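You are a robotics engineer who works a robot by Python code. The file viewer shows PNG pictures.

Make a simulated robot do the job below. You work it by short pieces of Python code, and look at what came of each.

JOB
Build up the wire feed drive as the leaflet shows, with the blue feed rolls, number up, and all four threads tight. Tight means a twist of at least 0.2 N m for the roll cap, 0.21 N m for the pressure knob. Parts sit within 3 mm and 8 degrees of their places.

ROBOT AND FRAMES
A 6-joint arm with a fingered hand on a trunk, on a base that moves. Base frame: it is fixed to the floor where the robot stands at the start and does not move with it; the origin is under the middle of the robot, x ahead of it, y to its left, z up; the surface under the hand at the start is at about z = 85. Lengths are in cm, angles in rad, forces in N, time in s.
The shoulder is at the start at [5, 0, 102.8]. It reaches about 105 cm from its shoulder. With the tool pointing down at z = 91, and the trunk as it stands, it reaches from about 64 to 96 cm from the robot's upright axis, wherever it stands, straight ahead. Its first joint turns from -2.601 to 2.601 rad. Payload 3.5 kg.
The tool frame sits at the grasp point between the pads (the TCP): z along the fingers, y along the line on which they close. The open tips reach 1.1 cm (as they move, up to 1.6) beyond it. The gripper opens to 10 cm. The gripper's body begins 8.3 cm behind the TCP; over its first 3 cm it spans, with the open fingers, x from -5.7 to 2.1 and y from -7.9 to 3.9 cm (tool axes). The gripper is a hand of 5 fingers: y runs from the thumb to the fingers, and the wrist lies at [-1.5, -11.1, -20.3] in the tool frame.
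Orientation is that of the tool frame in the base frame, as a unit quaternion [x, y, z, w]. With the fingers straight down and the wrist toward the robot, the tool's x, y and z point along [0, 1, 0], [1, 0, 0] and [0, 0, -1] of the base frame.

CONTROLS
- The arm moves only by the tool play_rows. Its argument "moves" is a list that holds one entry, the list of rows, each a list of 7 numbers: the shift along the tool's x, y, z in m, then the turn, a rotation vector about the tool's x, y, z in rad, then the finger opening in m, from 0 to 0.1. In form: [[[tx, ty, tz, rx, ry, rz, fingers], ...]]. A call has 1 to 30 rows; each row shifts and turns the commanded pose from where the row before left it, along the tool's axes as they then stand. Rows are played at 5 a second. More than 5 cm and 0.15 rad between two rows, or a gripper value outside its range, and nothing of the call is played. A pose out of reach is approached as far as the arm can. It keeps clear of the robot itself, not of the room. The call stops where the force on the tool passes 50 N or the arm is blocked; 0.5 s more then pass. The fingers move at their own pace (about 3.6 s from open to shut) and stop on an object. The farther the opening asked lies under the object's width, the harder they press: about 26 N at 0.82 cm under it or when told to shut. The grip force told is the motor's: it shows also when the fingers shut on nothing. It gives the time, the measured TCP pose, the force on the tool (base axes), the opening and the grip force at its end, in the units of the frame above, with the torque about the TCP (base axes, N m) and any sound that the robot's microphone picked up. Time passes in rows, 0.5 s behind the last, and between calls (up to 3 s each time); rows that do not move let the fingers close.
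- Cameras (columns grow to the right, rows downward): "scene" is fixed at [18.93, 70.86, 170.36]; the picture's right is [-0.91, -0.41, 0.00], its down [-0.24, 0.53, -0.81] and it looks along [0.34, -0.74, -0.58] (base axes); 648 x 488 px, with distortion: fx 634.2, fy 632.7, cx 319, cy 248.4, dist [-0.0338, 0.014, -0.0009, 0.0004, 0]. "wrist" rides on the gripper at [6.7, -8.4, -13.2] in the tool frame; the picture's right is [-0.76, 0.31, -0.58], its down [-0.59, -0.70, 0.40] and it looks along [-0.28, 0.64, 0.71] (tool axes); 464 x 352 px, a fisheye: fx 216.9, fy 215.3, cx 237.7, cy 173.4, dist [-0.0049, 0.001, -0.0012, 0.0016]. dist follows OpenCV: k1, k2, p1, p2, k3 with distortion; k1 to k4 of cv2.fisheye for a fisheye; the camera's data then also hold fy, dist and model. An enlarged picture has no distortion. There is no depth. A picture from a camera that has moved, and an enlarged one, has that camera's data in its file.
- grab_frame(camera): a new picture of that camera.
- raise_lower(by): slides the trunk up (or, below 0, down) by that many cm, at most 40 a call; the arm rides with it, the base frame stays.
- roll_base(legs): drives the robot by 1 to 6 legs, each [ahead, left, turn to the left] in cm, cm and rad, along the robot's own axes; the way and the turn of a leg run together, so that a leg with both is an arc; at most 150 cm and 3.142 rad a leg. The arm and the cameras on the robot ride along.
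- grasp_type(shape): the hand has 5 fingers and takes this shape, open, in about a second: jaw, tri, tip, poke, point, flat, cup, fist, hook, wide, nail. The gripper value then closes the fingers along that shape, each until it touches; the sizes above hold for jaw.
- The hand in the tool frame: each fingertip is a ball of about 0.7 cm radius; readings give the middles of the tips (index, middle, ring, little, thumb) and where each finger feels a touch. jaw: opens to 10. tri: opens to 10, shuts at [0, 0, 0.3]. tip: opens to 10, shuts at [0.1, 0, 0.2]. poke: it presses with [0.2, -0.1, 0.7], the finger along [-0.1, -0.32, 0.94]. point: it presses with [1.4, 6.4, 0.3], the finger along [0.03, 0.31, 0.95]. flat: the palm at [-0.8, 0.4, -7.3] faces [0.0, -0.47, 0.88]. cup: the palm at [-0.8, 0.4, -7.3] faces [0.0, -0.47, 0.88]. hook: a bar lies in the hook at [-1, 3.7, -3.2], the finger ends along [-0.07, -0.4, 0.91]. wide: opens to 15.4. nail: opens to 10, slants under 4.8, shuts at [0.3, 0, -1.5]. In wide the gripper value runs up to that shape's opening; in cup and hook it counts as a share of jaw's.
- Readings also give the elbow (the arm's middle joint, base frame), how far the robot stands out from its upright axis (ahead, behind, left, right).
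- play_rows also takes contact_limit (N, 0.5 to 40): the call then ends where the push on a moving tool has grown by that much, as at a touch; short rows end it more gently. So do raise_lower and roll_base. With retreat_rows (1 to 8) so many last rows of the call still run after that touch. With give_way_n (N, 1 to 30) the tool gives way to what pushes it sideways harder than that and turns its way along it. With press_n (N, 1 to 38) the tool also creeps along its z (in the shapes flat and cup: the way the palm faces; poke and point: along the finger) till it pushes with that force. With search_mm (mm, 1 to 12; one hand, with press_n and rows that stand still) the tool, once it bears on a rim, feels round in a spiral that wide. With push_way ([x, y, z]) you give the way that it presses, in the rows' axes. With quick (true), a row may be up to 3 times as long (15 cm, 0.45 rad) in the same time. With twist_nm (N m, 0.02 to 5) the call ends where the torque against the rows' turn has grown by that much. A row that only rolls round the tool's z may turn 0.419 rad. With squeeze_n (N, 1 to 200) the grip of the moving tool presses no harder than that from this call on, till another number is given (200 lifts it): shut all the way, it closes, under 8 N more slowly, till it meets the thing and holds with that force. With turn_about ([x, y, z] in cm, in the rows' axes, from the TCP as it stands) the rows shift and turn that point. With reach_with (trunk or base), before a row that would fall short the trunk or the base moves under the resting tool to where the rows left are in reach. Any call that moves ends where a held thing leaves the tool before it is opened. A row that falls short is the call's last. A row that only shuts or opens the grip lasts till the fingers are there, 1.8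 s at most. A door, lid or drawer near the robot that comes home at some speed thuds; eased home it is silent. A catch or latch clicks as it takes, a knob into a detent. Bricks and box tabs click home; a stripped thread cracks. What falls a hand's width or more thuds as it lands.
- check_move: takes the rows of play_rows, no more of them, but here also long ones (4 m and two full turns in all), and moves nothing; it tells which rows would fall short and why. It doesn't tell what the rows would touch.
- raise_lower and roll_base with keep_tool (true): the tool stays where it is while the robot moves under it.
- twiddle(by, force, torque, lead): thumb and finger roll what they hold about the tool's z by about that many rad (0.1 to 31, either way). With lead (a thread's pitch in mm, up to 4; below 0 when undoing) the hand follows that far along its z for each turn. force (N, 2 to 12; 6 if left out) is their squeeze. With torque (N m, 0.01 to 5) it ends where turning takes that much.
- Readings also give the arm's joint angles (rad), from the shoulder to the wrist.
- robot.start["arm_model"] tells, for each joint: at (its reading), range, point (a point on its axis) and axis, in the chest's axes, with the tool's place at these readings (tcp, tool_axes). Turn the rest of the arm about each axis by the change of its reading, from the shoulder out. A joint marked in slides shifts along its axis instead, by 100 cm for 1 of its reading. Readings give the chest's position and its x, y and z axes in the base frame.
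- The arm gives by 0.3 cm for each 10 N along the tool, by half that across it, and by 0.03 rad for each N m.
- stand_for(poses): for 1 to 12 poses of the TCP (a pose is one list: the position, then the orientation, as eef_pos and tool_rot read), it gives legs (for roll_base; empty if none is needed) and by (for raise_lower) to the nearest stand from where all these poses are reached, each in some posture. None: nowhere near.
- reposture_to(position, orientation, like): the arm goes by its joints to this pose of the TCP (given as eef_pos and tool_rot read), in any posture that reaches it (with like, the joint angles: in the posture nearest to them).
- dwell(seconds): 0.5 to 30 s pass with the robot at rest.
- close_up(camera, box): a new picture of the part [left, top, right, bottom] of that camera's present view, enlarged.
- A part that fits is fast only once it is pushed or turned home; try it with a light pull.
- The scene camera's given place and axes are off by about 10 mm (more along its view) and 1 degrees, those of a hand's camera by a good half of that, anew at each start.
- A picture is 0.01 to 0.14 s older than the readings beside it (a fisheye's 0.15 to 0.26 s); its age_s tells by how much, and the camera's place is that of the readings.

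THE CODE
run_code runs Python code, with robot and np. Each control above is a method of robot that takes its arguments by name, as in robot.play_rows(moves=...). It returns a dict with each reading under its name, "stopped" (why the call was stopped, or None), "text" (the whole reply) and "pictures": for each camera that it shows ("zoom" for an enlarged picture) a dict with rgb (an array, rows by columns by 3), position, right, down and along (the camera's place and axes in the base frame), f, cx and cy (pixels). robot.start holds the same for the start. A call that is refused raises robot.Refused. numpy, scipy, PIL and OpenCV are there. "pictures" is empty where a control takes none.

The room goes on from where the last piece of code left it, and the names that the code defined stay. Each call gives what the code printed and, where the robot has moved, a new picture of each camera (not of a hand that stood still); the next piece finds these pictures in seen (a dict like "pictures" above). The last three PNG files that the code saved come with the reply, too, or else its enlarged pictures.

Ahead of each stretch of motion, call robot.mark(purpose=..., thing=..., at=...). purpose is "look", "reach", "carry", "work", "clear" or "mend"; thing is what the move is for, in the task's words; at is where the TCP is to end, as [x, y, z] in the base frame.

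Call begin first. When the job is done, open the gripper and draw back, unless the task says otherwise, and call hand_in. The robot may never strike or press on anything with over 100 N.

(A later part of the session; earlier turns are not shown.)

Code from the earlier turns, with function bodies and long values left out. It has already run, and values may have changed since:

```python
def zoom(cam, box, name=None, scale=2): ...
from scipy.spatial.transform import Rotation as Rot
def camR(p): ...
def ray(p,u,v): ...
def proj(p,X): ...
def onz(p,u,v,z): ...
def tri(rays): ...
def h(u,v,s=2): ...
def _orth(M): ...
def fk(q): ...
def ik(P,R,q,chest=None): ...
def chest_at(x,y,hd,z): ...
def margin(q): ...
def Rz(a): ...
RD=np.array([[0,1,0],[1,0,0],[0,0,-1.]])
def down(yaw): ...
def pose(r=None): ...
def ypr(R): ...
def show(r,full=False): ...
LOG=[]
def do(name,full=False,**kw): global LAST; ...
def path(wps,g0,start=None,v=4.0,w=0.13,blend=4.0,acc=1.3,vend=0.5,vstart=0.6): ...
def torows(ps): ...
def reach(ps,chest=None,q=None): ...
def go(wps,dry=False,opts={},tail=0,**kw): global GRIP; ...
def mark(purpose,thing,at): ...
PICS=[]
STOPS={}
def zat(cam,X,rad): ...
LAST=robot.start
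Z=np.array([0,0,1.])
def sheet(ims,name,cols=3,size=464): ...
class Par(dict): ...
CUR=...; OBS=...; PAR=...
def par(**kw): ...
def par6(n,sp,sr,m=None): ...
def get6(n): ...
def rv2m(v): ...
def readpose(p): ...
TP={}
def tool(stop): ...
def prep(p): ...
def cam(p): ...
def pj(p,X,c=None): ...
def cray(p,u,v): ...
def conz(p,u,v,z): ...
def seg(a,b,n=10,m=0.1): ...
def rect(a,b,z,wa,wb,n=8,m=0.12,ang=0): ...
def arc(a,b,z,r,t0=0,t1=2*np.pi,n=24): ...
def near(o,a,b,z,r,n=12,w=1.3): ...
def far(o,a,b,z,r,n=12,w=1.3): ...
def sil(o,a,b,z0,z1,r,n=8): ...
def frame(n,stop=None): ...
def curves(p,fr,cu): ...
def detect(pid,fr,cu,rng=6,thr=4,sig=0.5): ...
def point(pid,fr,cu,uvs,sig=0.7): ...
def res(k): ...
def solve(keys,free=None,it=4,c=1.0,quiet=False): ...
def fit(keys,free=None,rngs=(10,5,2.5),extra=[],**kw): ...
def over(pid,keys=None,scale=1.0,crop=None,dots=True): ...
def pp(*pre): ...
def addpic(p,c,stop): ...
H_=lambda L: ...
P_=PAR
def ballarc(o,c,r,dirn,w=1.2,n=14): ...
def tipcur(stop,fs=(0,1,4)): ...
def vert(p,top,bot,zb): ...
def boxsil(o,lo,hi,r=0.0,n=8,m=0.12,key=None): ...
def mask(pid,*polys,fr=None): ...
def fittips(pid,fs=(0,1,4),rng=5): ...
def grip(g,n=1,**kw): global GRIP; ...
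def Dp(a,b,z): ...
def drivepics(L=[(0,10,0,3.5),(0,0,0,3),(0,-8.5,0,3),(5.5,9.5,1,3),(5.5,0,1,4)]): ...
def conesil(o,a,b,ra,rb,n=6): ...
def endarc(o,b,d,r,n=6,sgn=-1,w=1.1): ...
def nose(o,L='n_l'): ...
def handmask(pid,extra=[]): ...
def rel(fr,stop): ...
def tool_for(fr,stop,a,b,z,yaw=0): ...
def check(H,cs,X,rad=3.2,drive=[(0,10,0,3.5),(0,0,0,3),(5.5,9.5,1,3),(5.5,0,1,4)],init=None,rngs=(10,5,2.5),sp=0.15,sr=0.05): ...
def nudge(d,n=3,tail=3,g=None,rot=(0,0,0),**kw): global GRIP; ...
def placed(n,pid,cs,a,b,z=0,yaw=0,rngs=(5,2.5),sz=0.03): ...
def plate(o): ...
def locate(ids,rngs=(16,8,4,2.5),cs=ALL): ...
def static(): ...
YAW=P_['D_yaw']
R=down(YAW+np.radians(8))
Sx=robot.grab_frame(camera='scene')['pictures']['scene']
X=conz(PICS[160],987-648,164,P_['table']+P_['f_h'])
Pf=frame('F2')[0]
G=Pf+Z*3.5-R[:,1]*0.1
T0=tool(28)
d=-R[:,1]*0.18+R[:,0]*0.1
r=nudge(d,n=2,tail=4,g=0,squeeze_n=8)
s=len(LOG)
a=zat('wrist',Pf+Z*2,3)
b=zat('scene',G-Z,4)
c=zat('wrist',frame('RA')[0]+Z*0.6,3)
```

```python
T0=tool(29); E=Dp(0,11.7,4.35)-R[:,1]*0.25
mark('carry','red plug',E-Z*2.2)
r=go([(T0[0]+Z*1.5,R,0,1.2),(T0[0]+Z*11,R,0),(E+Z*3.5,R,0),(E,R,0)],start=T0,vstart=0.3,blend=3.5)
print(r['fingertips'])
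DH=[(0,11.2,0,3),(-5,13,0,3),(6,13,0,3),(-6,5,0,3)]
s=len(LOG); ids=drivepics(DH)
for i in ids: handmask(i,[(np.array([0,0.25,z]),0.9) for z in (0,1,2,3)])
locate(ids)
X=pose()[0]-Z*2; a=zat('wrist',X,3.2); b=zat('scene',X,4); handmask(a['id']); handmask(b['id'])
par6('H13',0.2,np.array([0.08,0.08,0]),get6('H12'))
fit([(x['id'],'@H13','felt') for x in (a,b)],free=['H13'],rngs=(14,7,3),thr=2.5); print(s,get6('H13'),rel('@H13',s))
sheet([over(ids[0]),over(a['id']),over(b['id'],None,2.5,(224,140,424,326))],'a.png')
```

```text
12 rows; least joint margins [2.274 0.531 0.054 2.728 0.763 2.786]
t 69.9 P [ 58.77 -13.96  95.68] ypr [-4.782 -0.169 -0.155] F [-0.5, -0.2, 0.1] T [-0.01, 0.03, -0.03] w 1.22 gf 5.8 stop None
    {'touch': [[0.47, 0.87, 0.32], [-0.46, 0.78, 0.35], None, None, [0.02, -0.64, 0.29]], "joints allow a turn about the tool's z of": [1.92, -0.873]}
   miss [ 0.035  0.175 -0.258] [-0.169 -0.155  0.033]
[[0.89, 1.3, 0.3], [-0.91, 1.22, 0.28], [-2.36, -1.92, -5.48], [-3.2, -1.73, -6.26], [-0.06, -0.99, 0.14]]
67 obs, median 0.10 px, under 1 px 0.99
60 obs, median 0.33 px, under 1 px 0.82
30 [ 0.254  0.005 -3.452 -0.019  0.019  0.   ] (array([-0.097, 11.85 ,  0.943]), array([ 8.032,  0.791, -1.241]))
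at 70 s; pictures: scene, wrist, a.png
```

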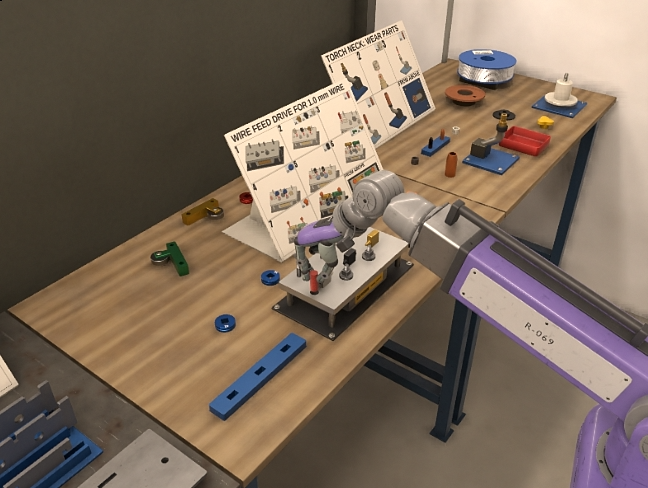

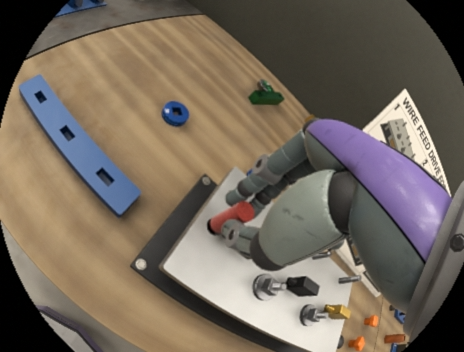

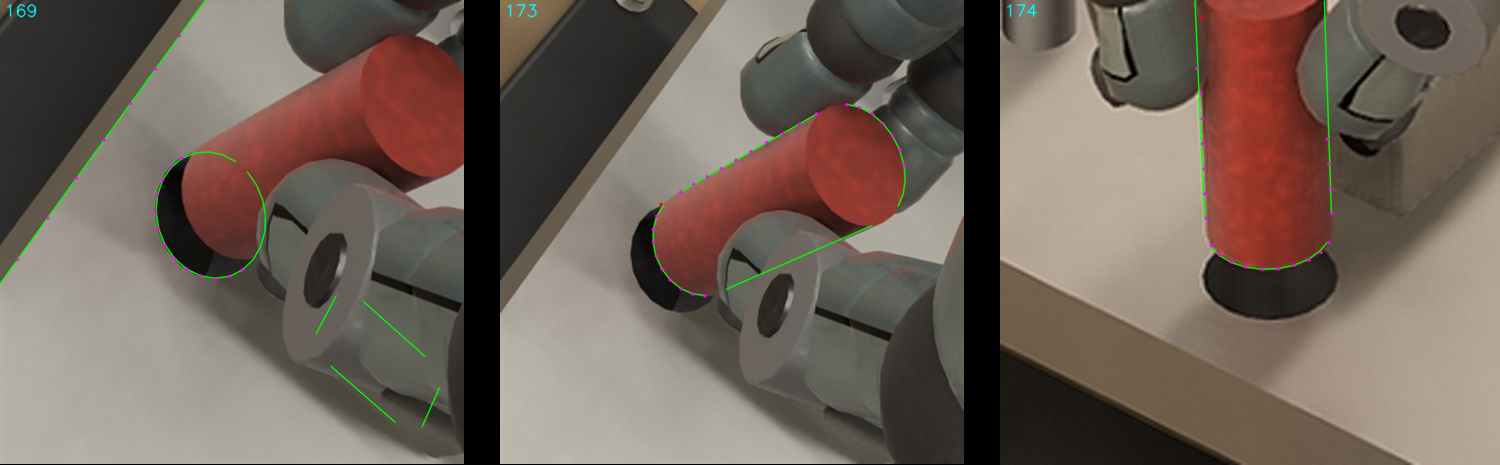

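```python
y8=np.radians(8); A=tool_for('@H13',30,0,11.7,0.35,y8); B=tool_for('@H13',30,0,11.7,-1.6,y8)
mark('carry','red plug',B[0])
r=go([(*A,0,0.25),(*B,0,0.25)],start=tool(30),vstart=0.2,vend=0.15,blend=0.15,opts=dict(contact_limit=3),tail=2)
s=len(LOG); ids=drivepics(DH)
for i in ids: handmask(i,[(np.array([0,0.25,z]),0.95) for z in (0,1,2,3)])
locate(ids)
X=pose()[0]-Z*1; a=zat('wrist',X,3.2); b=zat('scene',X,4); handmask(a['id']); handmask(b['id'])
par6('H14',0.1,np.array([0.04,0.04,0]),get6('H13'))
CUR['felttop']=lambda o:sil(o,0,0,1.7,P_['f_h']-0.2,P_['f_r'],10)+[far(o,0,0,P_['f_h'],P_['f_r'],10),near(o,0,0,P_['f_h'],P_['f_r'],10)]
fit([(x['id'],'@H14','felttop') for x in (a,b)],free=['H14'],rngs=(10,6,3),thr=2.5); print(s,get6('H14'),rel('@H14',s))
sheet([over(a['id']),over(b['id'],None,2.5,(224,140,424,326))],'a.png')
```

```text
13 rows; least joint margins [2.265 0.584 0.044 2.697 0.82  2.771]
t 72.9 P [ 58.72 -14.27  93.41] ypr [-4.792 -1.177  0.941] F [0.9, 0.1, 1.2] T [-0.01, -0.02, 0.0] w 1.06 gf 7.7 stop stopped in row 12: the force on the tool changed by as much as was asked; the commanded pose now lies on the row's line, as far along as the tool got
    {'touch': [[0.58, 0.91, 0.33], [-0.61, 0.79, 0.39], None, None, [0.01, -0.59, 0.33]], "joints allow a turn about the tool's z of": [2.094, -0.873], 'stopped in row 12': "the force on the tool changed by as much as was asked; the commanded pose now lies on the row's line, as far along as the tool got"}
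   miss [ 0.061 -0.07  -0.025] [-0.171 -0.079  0.03 ]
53 obs, median 0.10 px, under 1 px 0.92
51 obs, median 0.28 px, under 1 px 0.76
31 [ 0.276  0.031 -3.428 -0.008  0.008  0.   ] (array([ 0.022, 11.667, -1.424]), array([ 7.824, -0.352,  0.321]))
at 73 s; pictures: scene, wrist, a.png
```

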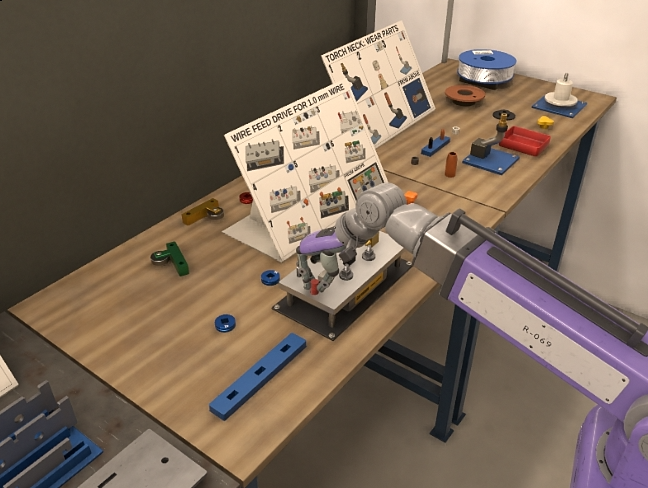

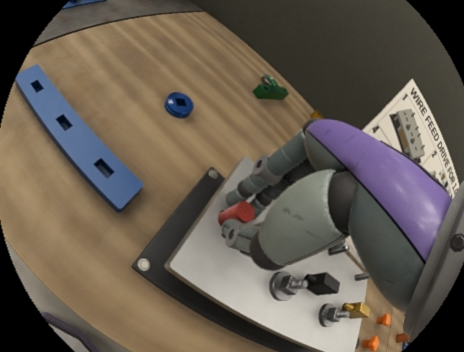

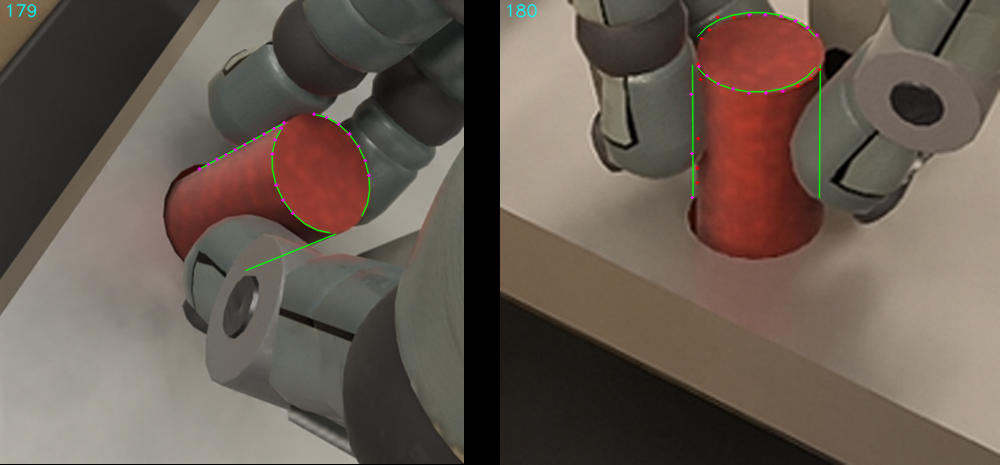

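```python
mark('work','red plug',B[0])
r=grip(0,3,press_n=5)
CUR['holebot']=lambda o:[far(o,0,11.7,-1.4,P_['hole_r'])]
par(sq_w=(1.4,0.05),sq_h=(1.75,0.2),sq_y1=(0,0.1),sq_y2=(0,0.1))
def sq(o,s):
    c=np.array([-2,4*s,0.]); Q=Rz(P_['sq_y1' if s>0 else 'sq_y2']); w=P_['sq_w']/2
    return [l@Q.T+c for l in boxsil(Q.T@(o-c),(-w,-w,P_['col_h']-0.05),(w,w,P_['sq_h']),0.1,6,0.1)]
CUR['sq1']=lambda o:sq(o,1); CUR['sq2']=lambda o:sq(o,-1)
QK=[(i,'D',c) for i in (2,4,45,46,47,131,3,5) for c in ('sq1','sq2')]
fit(QK,free=['sq_'],rngs=(6,3,2)); pp('sq_')
sheet([over(129,[(129,'D','holebot')]),over(47,QK,2,(0,130,232,362)),over(131,QK,2,(100,130,332,362))],'a.png')
for k in QK: OBS.pop(k,None)
for n in ('RA','RB'):
    for dy in (0,np.pi/2): print(n,dy,ik(frame(n)[0]+Z*1.1,down(P_[n+'_yaw']+dy),LAST['joint angles']))
```

```text
t 73.9 P [ 58.73 -14.24  93.36] ypr [-4.878 -1.255  1.027] F [-0.8, 0.7, 4.9] T [0.0, -0.02, -0.04] w 1.05 gf 7.6 stop None
    {'mean force': [0.21, 0.13, 2.91], 'touch': [[0.53, 0.79, 0.3], [-0.62, 0.72, 0.29], None, None, [0.06, -0.58, 0.34]], "joints allow a turn about the tool's z of": [2.094, -0.873]}
320 obs, median 0.27 px, under 1 px 0.87
sq_w=1.368  sq_h=1.687  sq_y1=-0.004  sq_y2=0.000
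RA 0 [-0.034  1.625  0.     0.194 -0.513 -1.221  0.954]
RA 1.5707963267948966 [ 0.195  1.622  0.     0.219  0.533 -1.245 -1.001]
RB 0 [ 0.288  1.625  0.     0.184 -0.042 -0.981  0.071]
RB 1.5707963267948966 [ 0.42   1.616  0.     0.311  0.647 -1.651 -1.601]
at 74 s; pictures: scene, wrist, a.png
```

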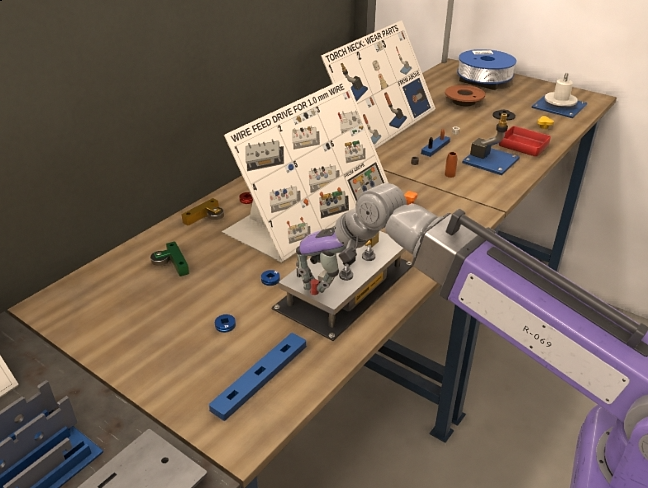

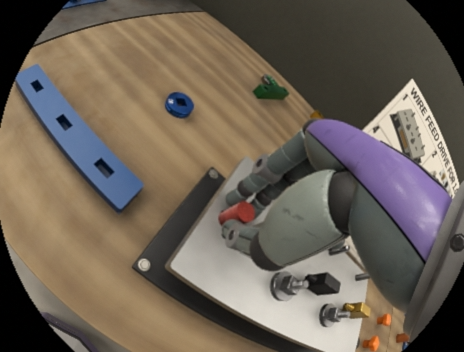

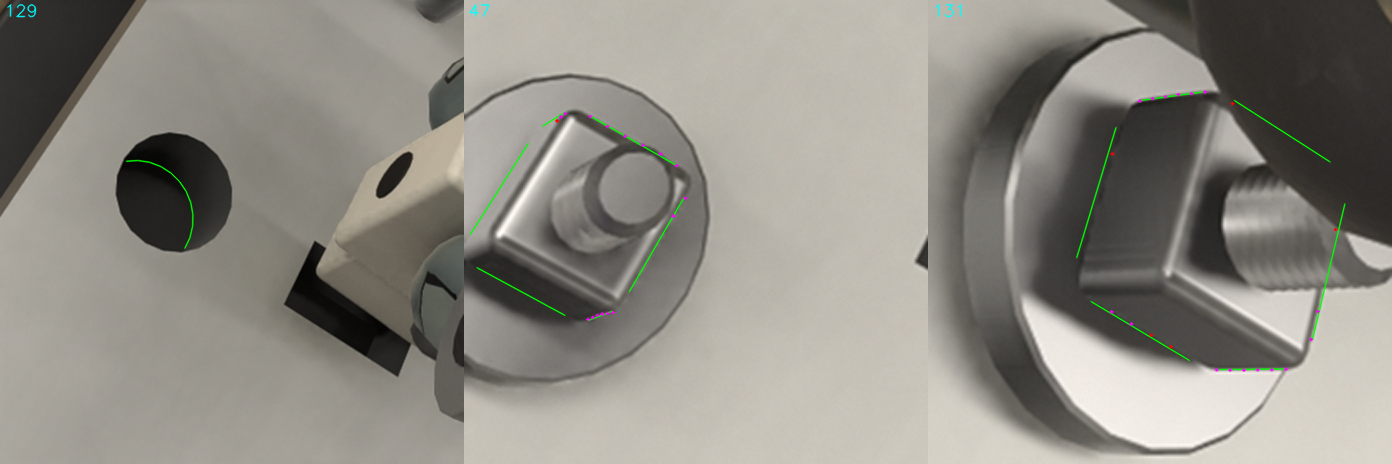

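```python
T0=tool(31)
mark('clear','red plug',T0[0]+Z*5)
r=grip(2.8)
R=down(P_['RB_yaw']); Pr=frame('RB')[0]; G=Pr+Z*1.05-R[:,1]*0.12
mark('reach','blue feed roll',G)
r=go([(T0[0]+Z*6,T0[1],3.6),(G+Z*13,R,5.5),(G+Z*2.5,R,5.5)],start=T0,blend=3)
def lookroll(n):
    s=len(LOG); Pr=frame(n)[0]; a=zat('wrist',Pr+Z*0.8,3.2); b=zat('scene',Pr+Z,4); handmask(a['id']); handmask(b['id'])
    return s,a['id'],b['id']
s,ia,ib=lookroll('RB'); c=zat('wrist',frame('RA')[0]+Z*0.6,3)['id']; ids=drivepics([(6,13,0,3),(0,11,0,3)])
fit([(ia,'RB','roll'),(c,'RA','roll')],free=[f'p{s}_'],rngs=(14,7,3),thr=2.5)
print(s,tool(s)[0]-G,ypr(tool(s)[1]),r['fingertips'])
sheet([over(ia),over(ib,[(ib,'RB','roll')])],'a.png'); p=zoom('scene',[240,190,380,300],'b.png',1)
```

```text
t 76.5 P [ 58.73 -14.23  93.37] ypr [-4.793 -1.255  1.026] F [1.0, -0.1, -0.7] T [0.01, -0.04, -0.05] w 2.81 gf 0.1 stop None
    {'mean force': [0.04, 0.05, 0.47], "joints allow a turn about the tool's z of": [2.094, -0.873]}
11 rows; least joint margins [2.267 0.535 0.045 2.707 0.779 2.777]
t 79.3 P [ 72.66 -20.95  88.2 ] ypr [-19.792  -0.451   0.243] F [0.6, -0.1, 0.3] T [-0.01, 0.03, -0.02] w 5.35 gf 0.1 stop None
    {"joints allow a turn about the tool's z of": [1.92, -1.222]}
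   miss [ 0.28   0.111 -0.444] [ 0.076 -0.507  0.102]
112 obs, median 0.20 px, under 1 px 0.96
34 [0.023 0.012 2.219] [-19.846  -0.421   0.349] [[0.94, 3.49, 0.35], [-0.82, 3.46, 0.42], [-2.45, -1.69, -4.0], [-3.27, -1.53, -5.0], [0.01, -3.67, 0.28]]
at 79 s; pictures: scene, wrist, a.png, b.png
```

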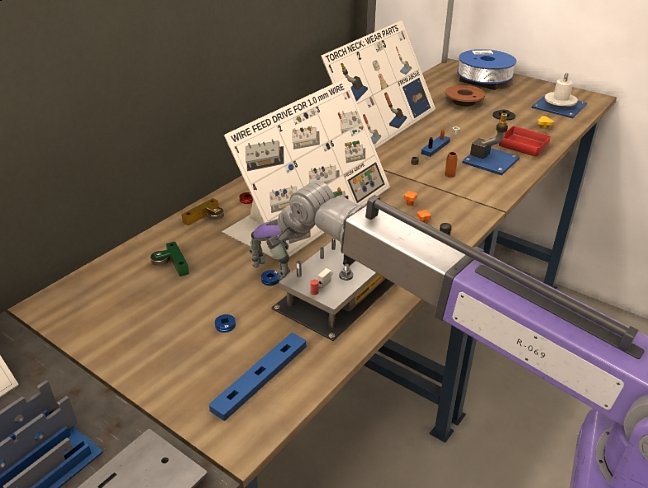

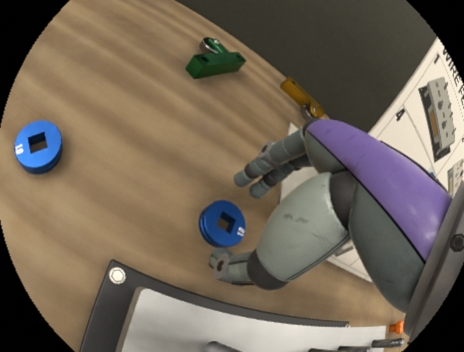

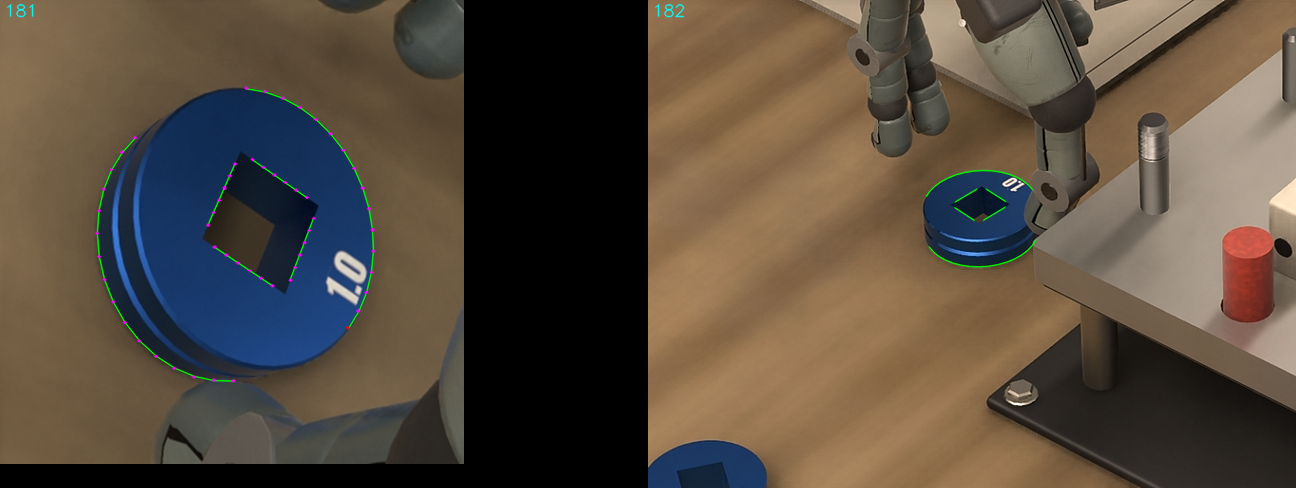

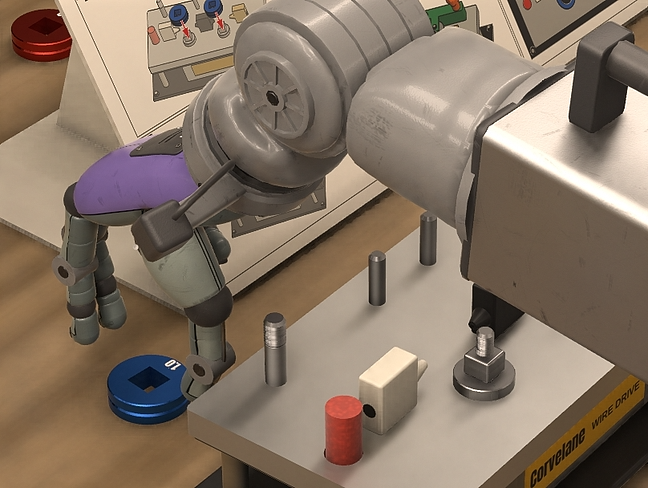

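```python
for X,rad in [((94,-18,86),6),((101,-36,86),6)]: print(zat('wrist',X,rad)['id'])
G=Pr+Z*1.08-R[:,1]*0.12
r=go([(G,R,5.0,0.6)],start=tool(34),vstart=0.5,vend=0.2,opts=dict(contact_limit=3)); print(r['fingertips'])
r=grip(0,squeeze_n=10); print(r['fingertips'])
s,ia,ib=lookroll('RB'); c=zat('wrist',frame('RA')[0]+Z*0.6,3)['id']; ids=drivepics([(7,12.5,0,2.5)])
fit([(c,'RA','roll')]+[(i,'D','Dplate') for i in ids],free=[f'p{s}_'],rngs=(14,7,3),thr=2.5)
par6('H15',0.2,0.06,[0.1,0,-1.08,0,0,0])
fit([(i,'@H15','roll') for i in (ia,ib)],free=['H15'],rngs=(14,7,3),thr=2.5); print(s,tool(s)[0],get6('H15'))
sheet([over(ia),over(ib,None,2.5,(224,140,424,326))],'a.png')
```

```text
185
186
4 rows; least joint margins [2.276 0.751 0.15  2.82  1.002 2.931]
t 81.0 P [ 72.59 -21.06  86.19] ypr [-19.697  -0.028  -0.16 ] F [0.8, 0.2, -0.2] T [-0.01, 0.02, 0.01] w 5.19 gf 0.0 stop stopped in row 4: the force on the tool changed by as much as was asked; the commanded pose now lies on the row's line, as far along as the tool got
    {'touch': [None, None, None, None, [0.38, -3.49, 1.23]], "joints allow a turn about the tool's z of": [1.92, -1.396], 'stopped in row 4': "the force on the tool changed by as much as was asked; the commanded pose now lies on the row's line, as far along as the tool got"}
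   miss [0.21  0.001 0.016] [-0.16   0.028  0.196]
[[0.85, 3.32, 0.42], [-0.82, 3.23, 0.34], [-2.39, -1.61, -4.03], [-3.37, -1.48, -4.95], [0.03, -3.35, 0.28]]
t 83.0 P [ 72.59 -21.06  86.21] ypr [-19.697  -0.094  -0.066] F [0.2, 0.2, 0.4] T [0.02, -0.01, 0.01] w 3.35 gf 10.1 stop None
    {'mean force': [-0.24, 0.35, 0.91], 'touch': [[0.72, 1.46, 0.35], [-0.71, 1.73, 0.3], None, None, [0.05, -2.29, 0.4]], "joints allow a turn about the tool's z of": [1.92, -1.396]}
[[0.98, 1.93, 0.4], [-0.93, 2.17, 0.28], [-2.33, -1.9, -4.82], [-3.26, -1.72, -5.67], [0.1, -2.7, 0.35]]
64 obs, median 0.10 px, under 1 px 0.98
51 obs, median 0.39 px, under 1 px 0.71
36 [ 72.438 -21.022  86.324] [-0.101 -0.14  -1.221 -0.012  0.139 -0.038]
at 83 s; pictures: scene, wrist, a.png
```

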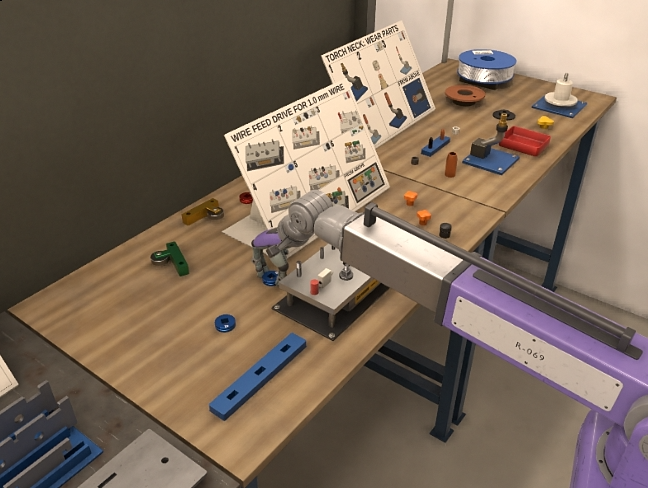

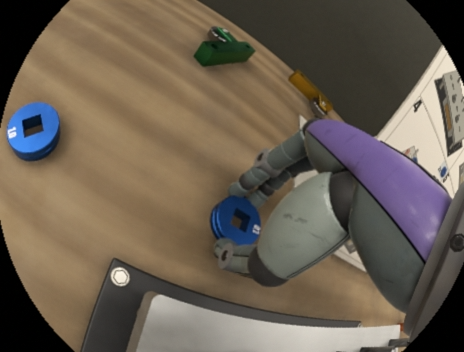

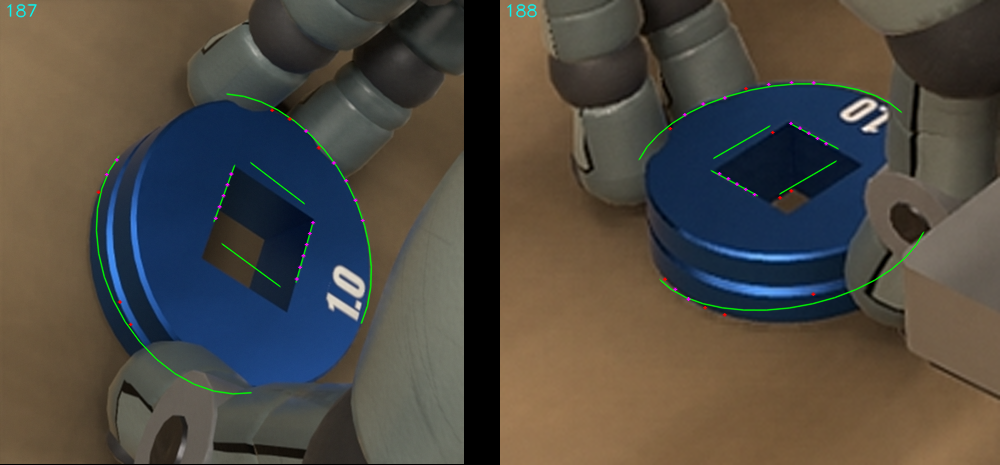

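```python
def fitheld(H,pids,cs,init,sp=0.2,sr=0.05,spread=0.25,rngs=(10,5,2.5),thr=2.5,sig=0.5):
    keys=[(i,'@'+H,c) for i in pids for c in cs]; best=None; init=np.array(init,float)
    for dx in (0,-spread,spread):
        for dy in (0,-spread,spread):
            par6(H,sp,sr,init); PAR[H+'_0']+=dx; PAR[H+'_1']+=dy
            for j,rng in enumerate((rngs[0],)+tuple(rngs)):
                for k in keys: detect(*k,rng=rng if PICS[k[0]]['cam']=='wrist' else max(rng*0.6,2),thr=thr,sig=sig)
                if any(k in OBS for k in keys): solve(keys,[H+'_0',H+'_1'] if j==0 else [H+'_'],it=1,c=max(rng/5,0.5),quiet=True)
            sc=sum((1/(1+res(k)**2)).sum() for k in keys if k in OBS)
            if best is None or sc>best[0]: best=(sc,get6(H))
    for i in range(6): PAR[f'{H}_{i}']=best[1][i]
    fit(keys,free=[H+'_'],rngs=rngs[-1:],thr=thr,sig=sig)
fitheld('H15',(187,188),('roll',),[-0.3,0,-1.2,0,0,0]); print(get6('H15'))
T0=tool(36); E=tool_for('@H15',36,-2,-4,3.4); print(ypr(E[1]))
R=down(YAW-P_['H15_5']); E=Dp(-2,-4,3.4)-R@RD.T@get6('H15')[:3]
mark('carry','blue feed roll',E-Z*2.8)
r=go([(T0[0]+Z*1.5,T0[1],0,1.0),(T0[0]+Z*13.5,T0[1],0),(E+Z*3.6,R,0),(E,R,0)],start=T0,vstart=0.3,blend=3.5)
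print(r['fingertips'])
s=len(LOG); DR=[(0,10,0,3.5),(5.5,9.5,1,3),(5.5,0,1,4),(-2,4,0.5,2.5),(-6,0,0,3)]
ids=drivepics(DR)
CUR['Dcoln']=lambda o:[near(o,-2,4,0,P_['col_r']),far(o,-2,4,P_['col_h'],P_['col_r'])]
locate(ids,cs=('Dpins','Dplate','Dcoln'))
X=pose()[0]-Z*1.3; a=zat('wrist',X,3.2); b=zat('scene',X,4); handmask(a['id']); handmask(b['id'])
fitheld('H16',(a['id'],b['id']),('roll',),get6('H15')); print(s,tool(s)[0],get6('H16'),rel('@H16',s))
sheet([over(ids[2]),over(a['id']),over(b['id'],None,2.5,(224,160,424,346))],'a.png')
```

```text
78 obs, median 0.22 px, under 1 px 0.97
[-0.183 -0.127 -1.228  0.003  0.003  0.037]
[-14.911  -0.169  -0.164]
13 rows; least joint margins [2.011 0.53  0.062 2.673 0.75  2.697]
t 86.0 P [ 53.89 -29.    96.18] ypr [-14.792   0.202   0.301] F [-0.1, 0.5, -1.0] T [0.0, 0.03, 0.01] w 3.2 gf 10.0 stop None
    {'touch': [[0.78, 1.61, 0.38], [-0.69, 1.75, 0.33], None, None, [0.08, -2.22, 0.34]], "joints allow a turn about the tool's z of": [2.094, -0.698]}
   miss [ 0.129 -0.055 -0.036] [0.343 0.119 0.118]
[[0.98, 1.93, 0.4], [-0.93, 2.17, 0.28], [-2.26, -1.94, -5.43], [-3.02, -1.69, -6.34], [0.14, -2.73, 0.23]]
48 obs, median 0.38 px, under 1 px 0.77
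57 obs, median 0.17 px, under 1 px 0.93
37 [ 53.721 -29.2    96.551] [-0.326  0.221 -1.341 -0.002 -0.004  0.019] (array([-2.12 , -3.897,  3.625]), array([-0.526, -0.028,  0.32 ]))
at 86 s; pictures: scene, wrist, a.png
```

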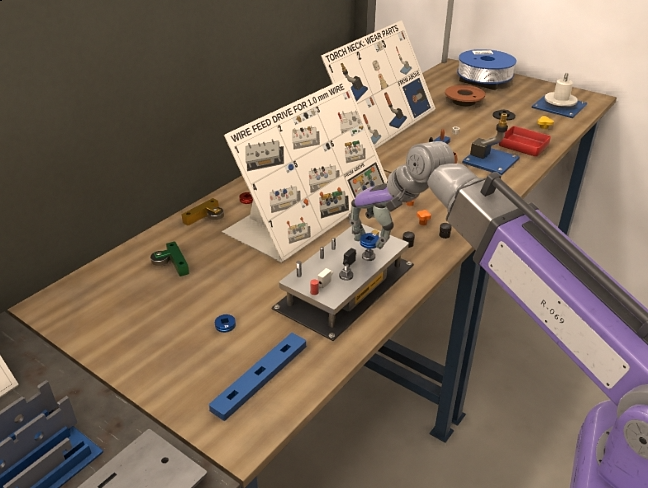

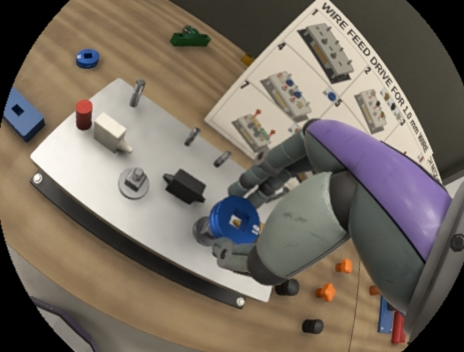

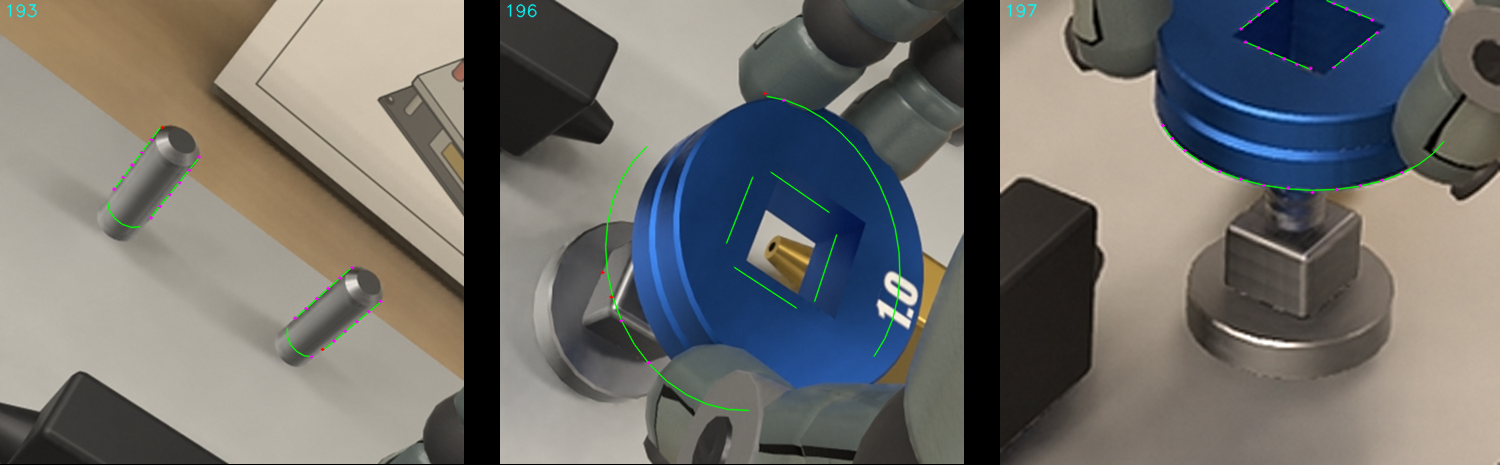

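```python
for s in (0,2,3,4,7,8,9,10,14,15,17,19,23,24,26,30):
    T=tool(s); e=pose(STOPS[s]); print(s,T[0]-e[0],T[0]-TP[s][0],np.degrees(Rot.from_matrix(T[1]@e[1].T).as_rotvec()),np.degrees(Rot.from_matrix(T[1]@TP[s][1].T).as_rotvec()))
def locate(ids,cs=('Dpins','Dplate'),more=[],rngs=(10,5,2.5),thr=3.5):
    s=PICS[ids[0]]['stop']; n=f'p{s}'
    for i in ids:
        if 'mask' not in PICS[i]: handmask(i)
    e=pose(STOPS[s]); m=np.r_[(e[0]-TP[s][0])/2,Rot.from_matrix(e[1]@TP[s][1].T).as_rotvec()/2]
    keys=[(i,'D',c) for i in ids for c in cs]+[(i,f,c) for i in ids for f,c in more]; best=None
    for d in [np.zeros(3)]+[x*np.eye(3)[k] for k in range(3) for x in (-0.13,0.13)]:
        par6(n,0.08,0.0025,m)
        for k in range(3): PAR[f'{n}_{k}']+=d[k]
        for rng in rngs:
            for k in keys: detect(*k,rng=rng,thr=thr,sig=max(rng/4,0.5))
            solve(keys,[n+'_'],it=1,c=max(rng/5,0.5),quiet=True)
        sc=sum((1/(1+res(k)**2)).sum() for k in keys if k in OBS)
        if best is None or sc>best[0]: best=(sc,get6(n))
    for i in range(6): PAR[f'{n}_{i}']=best[1][i]
    fit(keys,free=[n+'_'],rngs=rngs[-1:],thr=thr); print('   tool',s,tool(s)[0],ypr(tool(s)[1]),'off prior',(get6(n)-m))
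s=37; ids=[191,192,193,194,195]
locate(ids,cs=('Dpins','Dplate','Dcoln'))
handmask(196); handmask(197)
fitheld('H16',(196,197),('roll',),get6('H15')); print(s,tool(s)[0],get6('H16'),rel('@H16',s))
sheet([over(i) for i in (191,192,193,194,196)]+[over(197,None,2.3,(224,120,424,320))],'a.png')
```

```text
0 [-0.105  0.025 -0.019] [-0.108 -0.028 -0.111] [ 0.024 -0.085 -0.013] [-0.034  0.007  0.012]
2 [ 0.056 -0.055 -0.03 ] [ 0.012 -0.049  0.062] [ 0.033 -0.018  0.009] [ 0.089 -0.126  0.045]
3 [-0.04  -0.044 -0.041] [ 0.016 -0.01  -0.04 ] [ 0.076 -0.004 -0.001] [ 0.082  0.011 -0.061]
4 [-0.084  0.013  0.041] [-0.02   0.098  0.006] [ 0.177 -0.155  0.049] [ 0.047 -0.038 -0.045]
7 [-0.167 -0.099  0.16 ] [-0.069 -0.1    0.085] [-0.109 -0.037 -0.028] [-0.02  -0.045 -0.018]
8 [-0.084 -0.022  0.15 ] [ 0.011 -0.049 -0.07 ] [0.272 0.084 0.086] [-0.036  0.114  0.068]
9 [ 0.017 -0.09   0.094] [-0.001 -0.059  0.022] [0.083 0.138 0.078] [-0.005  0.09   0.155]
10 [-0.072 -0.042 -0.   ] [ 0.009 -0.041 -0.042] [-0.031  0.023  0.156] [-0.036 -0.025  0.069]
14 [-0.142  0.068  0.085] [-0.     0.086  0.011] [0.035 0.121 0.061] [ 0.059 -0.035 -0.085]
15 [-0.119 -0.049  0.113] [ 0.017 -0.019 -0.017] [-0.177 -0.019 -0.071] [-0.086 -0.036 -0.042]
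17 [-0.126  0.099  0.101] [-0.07   0.045  0.047] [ 0.009  0.028 -0.024] [-0.086  0.107 -0.001]
19 [-0.121 -0.048  0.118] [ 0.077  0.014 -0.017] [ 0.01   0.006 -0.049] [ 0.069 -0.024  0.013]
23 [-0.016 -0.002 -0.011] [ 0.094 -0.045 -0.076] [ 0.06  -0.091 -0.064] [ 0.055 -0.083 -0.006]
24 [-0.098 -0.052  0.121] [0.045 0.089 0.03 ] [ 0.145 -0.113 -0.031] [ 0.092 -0.001 -0.043]
26 [-0.168 -0.092  0.001] [ 0.028  0.042 -0.068] [ 0.134 -0.094 -0.004] [ 0.021 -0.003  0.038]
30 [-0.118 -0.001  0.303] [-0.071 -0.009  0.224] [ 0.009 -0.125  0.012] [ 0.022 -0.001 -0.029]
51 obs, median 0.29 px, under 1 px 0.90
   tool 37 [ 53.662 -29.125  96.414] [-14.794   0.116   0.395] off prior [-0.148 -0.034  0.179  0.001 -0.002  0.001]
77 obs, median 0.32 px, under 1 px 0.84
37 [ 53.662 -29.125  96.414] [-0.039 -0.149 -1.457 -0.001 -0.023  0.048] (array([-1.916, -4.214,  3.368]), array([ 0.757, -1.207,  0.275]))
at 86 s; pictures: a.png
```

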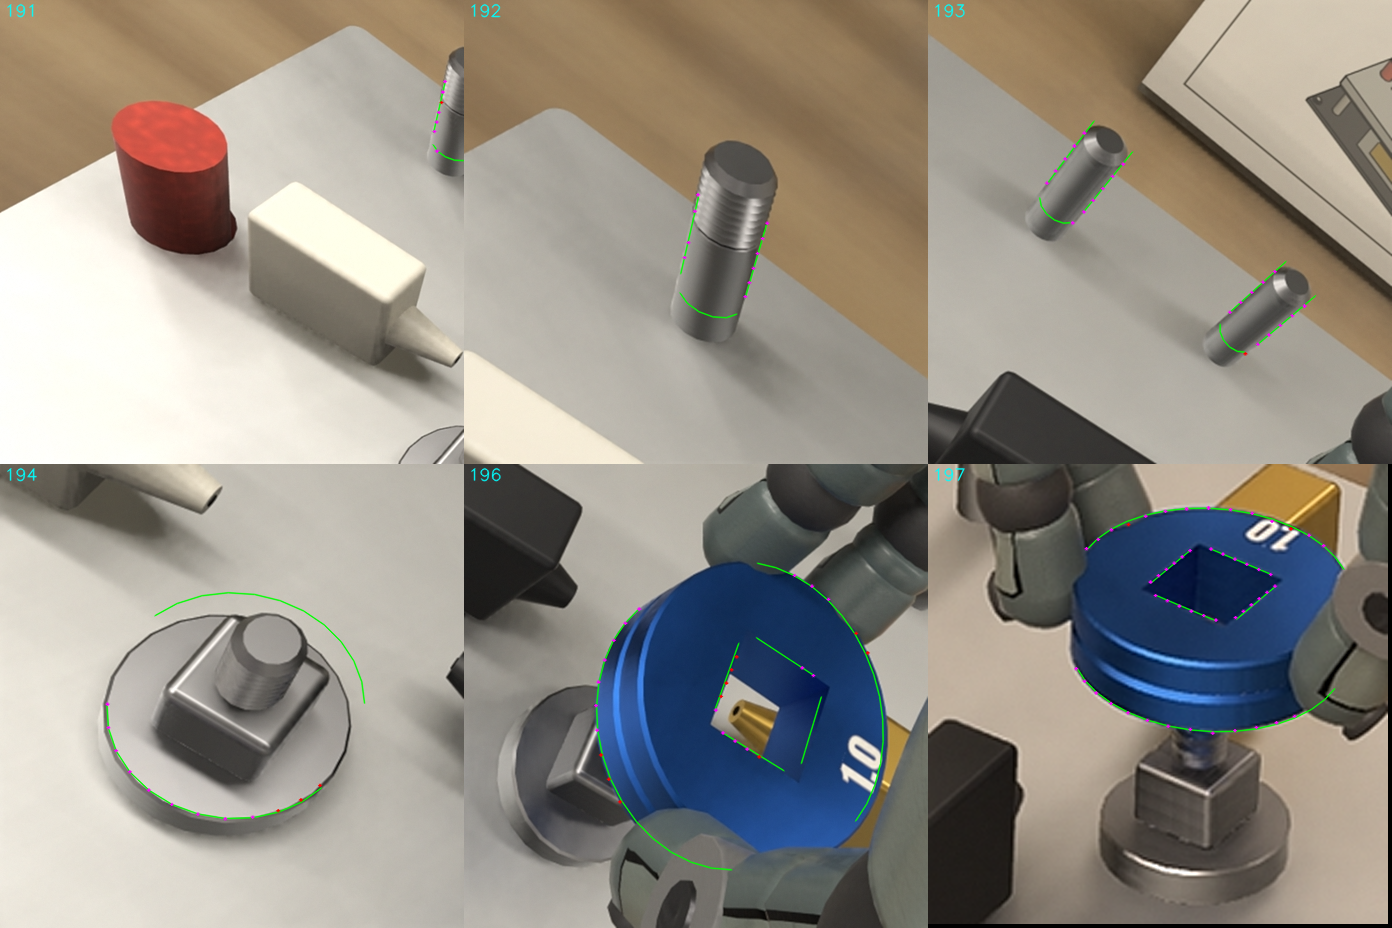

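```python
for k in [k for k in OBS if PICS[k[0]]['stop'] in (30,34,37)]: OBS.pop(k)
do('dwell',seconds=0.5)
def checkroll(H,init,drive,cs=('Dpins','Dplate','Dcoln'),more=[],dz=1.0):
    s=len(LOG); ids=drivepics(drive)
    for i in ids: handmask(i,[(np.array([0,-0.2,0.6]),2.2),(np.array([0.9,2.2,0]),1.0),(np.array([0.9,2.8,-2]),1.2)])
    locate(ids,cs=cs,more=more)
    X=pose()[0]-Z*dz; a=zat('wrist',X,3.2); b=zat('scene',X,4); handmask(a['id']); handmask(b['id'])
    fitheld(H,(a['id'],b['id']),('roll',),init,thr=1.5); print(s,'held',get6(H),'rel',*rel('@'+H,s))
    sheet([over(ids[2]),over(a['id']),over(b['id'],None,2.3,(224,150,424,350))],'a.png'); return s
s=checkroll('H16',get6('H15'),DR)
```

```text
t 86.5 P [ 53.72 -29.02  96.21] ypr [-14.953   0.273   0.209] F [-0.2, -0.6, -1.2] T [0.0, -0.01, 0.02] w 3.2 gf 9.9 stop None
    {'mean force': [0.1, 0.27, -0.5], 'touch': [[0.76, 1.7, 0.41], [-0.71, 1.68, 0.33], None, None, [0.09, -2.14, 0.32]]}
127 obs, median 0.17 px, under 1 px 0.92
   tool 38 [ 53.676 -29.09   96.27 ] [-14.882   0.236   0.289] off prior [-0.016 -0.064  0.01   0.    -0.     0.001]
89 obs, median 0.20 px, under 1 px 0.93
38 held [-0.181 -0.098 -1.249 -0.005 -0.01   0.024] rel [-2.052 -4.125  3.433] [-0.667 -0.328 -0.018]
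at 87 s; pictures: scene, wrist, a.png
```

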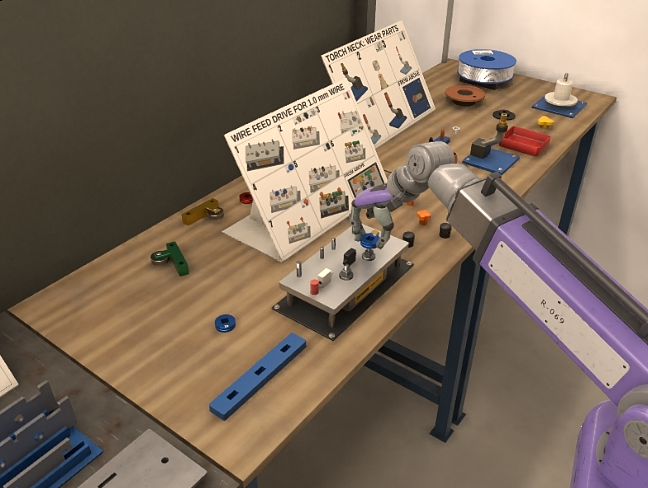

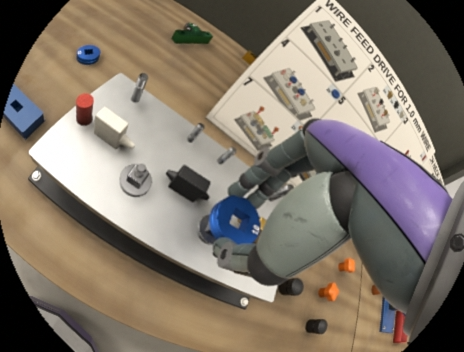

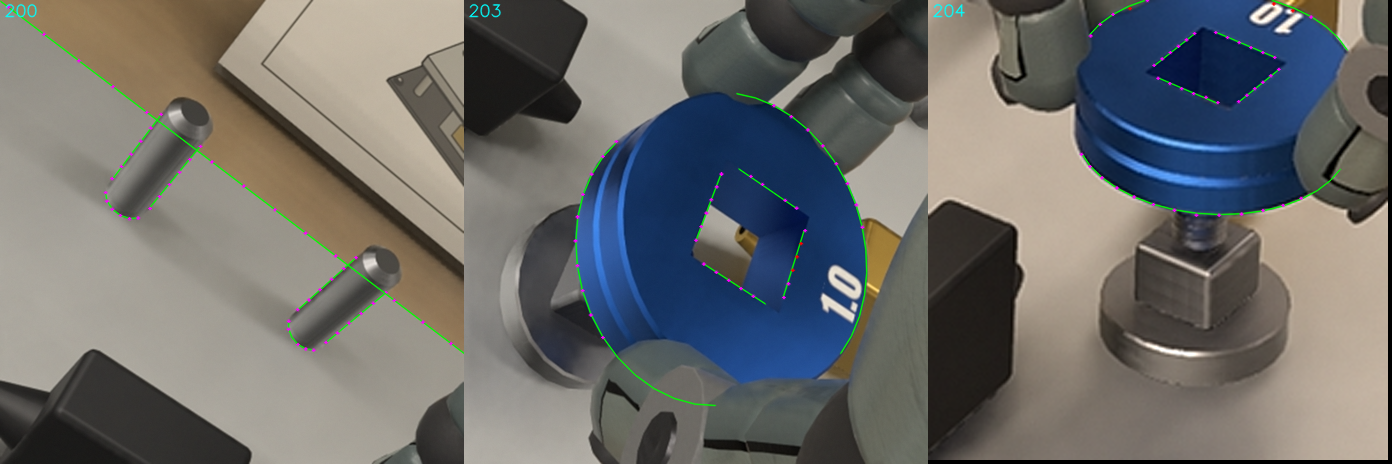

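```python
A=tool_for('@H16',38,-2,-4,2.4); B=tool_for('@H16',38,-2,-4,0.5)
mark('carry','blue feed roll',B[0])
r=go([(*A,0,0.4),(*B,0,0.22)],start=tool(38),vstart=0.3,vend=0.15,blend=0.2,opts=dict(contact_limit=3),tail=2); print(r['fingertips'])
s=checkroll('H17',get6('H16'),DR)
```

```text
14 rows; least joint margins [2.007 0.582 0.059 2.66  0.793 2.673]
t 89.6 P [ 54.02 -28.83  93.31] ypr [-14.38    0.201   0.301] F [-1.3, 0.1, -0.4] T [0.02, 0.0, 0.02] w 2.97 gf 10.5 stop stopped in row 13: the force on the tool changed by as much as was asked; the commanded pose now lies on the row's line, as far along as the tool got
    {'touch': [[0.7, 1.5, 0.38], [-0.85, 1.74, 0.43], None, None, [0.02, -2.21, 0.34]], "joints allow a turn about the tool's z of": [2.094, -0.698], 'stopped in row 13': "the force on the tool changed by as much as was asked; the commanded pose now lies on the row's line, as far along as the tool got"}
   miss [ 0.259  0.149 -0.026] [-0.088 -0.353 -0.166]
[[0.78, 1.96, 0.47], [-0.9, 2.2, 0.48], [-2.26, -1.94, -5.43], [-3.02, -1.69, -6.34], [-0.01, -2.69, 0.19]]
120 obs, median 0.18 px, under 1 px 0.92
   tool 39 [ 53.853 -28.9    93.446] [-14.346   0.247   0.307] off prior [-0.037 -0.033  0.06   0.    -0.     0.001]
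88 obs, median 0.16 px, under 1 px 0.91
39 held [-0.235 -0.162 -1.237 -0.021  0.008  0.027] rel [-1.977 -3.964  0.621] [ 0.024  0.728 -0.855]
at 90 s; pictures: scene, wrist, a.png
```

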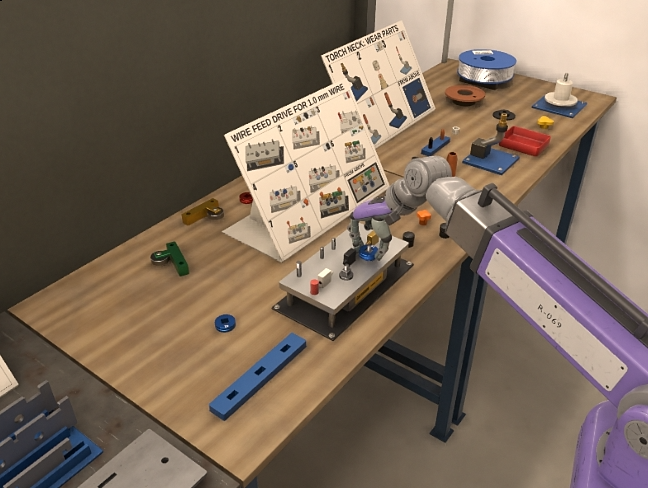

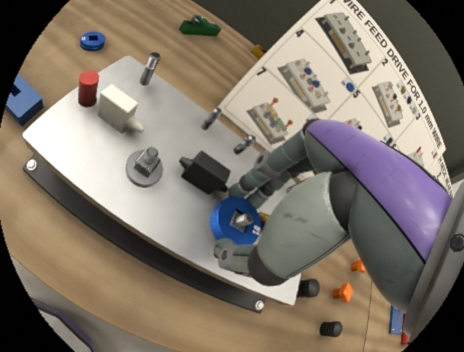

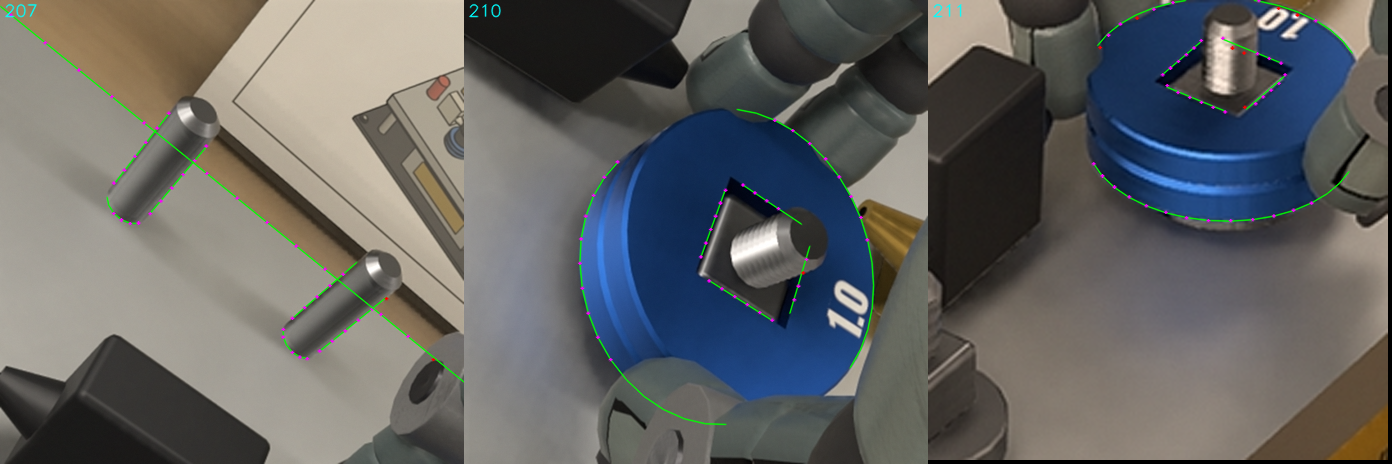

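```python
T0=tool(39)
mark('clear','blue feed roll',T0[0]+Z*5)
r=grip(5.0)
R=down(P_['RA_yaw']+0.02); Pr=frame('RA')[0]; G=Pr+Z*1.2+R[:,1]*0.1+R[:,0]*0.05
mark('reach','second blue feed roll',G)
r=go([(T0[0]+Z*2,T0[1],5.1,1.5),(T0[0]+Z*6.5,T0[1],5.4),(G+Z*12,R,5.5),(G+Z*3,R,5.5),(G+Z*2.3,R,5.5,0.7)],start=T0,blend=3,tail=1)
s,ia,ib=lookroll('RA')
fit([(ia,'RA','roll')],free=[f'p{s}_'],rngs=(14,7,3),thr=2.5)
print(s,tool(s)[0]-G,ypr(tool(s)[1]),r['fingertips'],get6(f'p{s}'))
sheet([over(ia),over(ib,[(ib,'RA','roll')])],'a.png')
```

```text
t 91.4 P [ 53.91 -28.98  93.36] ypr [-14.38    0.272   0.211] F [0.1, -0.4, 0.2] T [-0.03, -0.04, 0.0] w 5.04 gf 0.0 stop None
    {'mean force': [-0.34, 0.11, 0.12], "joints allow a turn about the tool's z of": [2.094, -0.698]}
17 rows; least joint margins [2.01  0.522 0.058 2.364 0.666 2.087]
t 95.0 P [74.2  -4.84 88.4 ] ypr [-47.078   0.      0.   ] F [0.0, 0.2, 0.3] T [-0.01, -0.01, 0.04] w 5.44 gf 0.0 stop None
    {"joints allow a turn about the tool's z of": [1.222, -1.92]}
   miss [ 0.291  0.08  -0.194] [-0.   -0.   -0.06]
13 obs, median 0.27 px, under 1 px 0.92
41 [0.072 0.178 2.103] [-47.105   0.053  -0.049] [[0.89, 3.44, 0.41], [-0.82, 3.47, 0.4], [-2.32, -1.74, -4.07], [-3.39, -1.62, -4.91], [-0.09, -3.5, 0.32]] [-0.043 -0.062 -0.047 -0.001  0.     0.   ]
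at 95 s; pictures: scene, wrist, a.png
```

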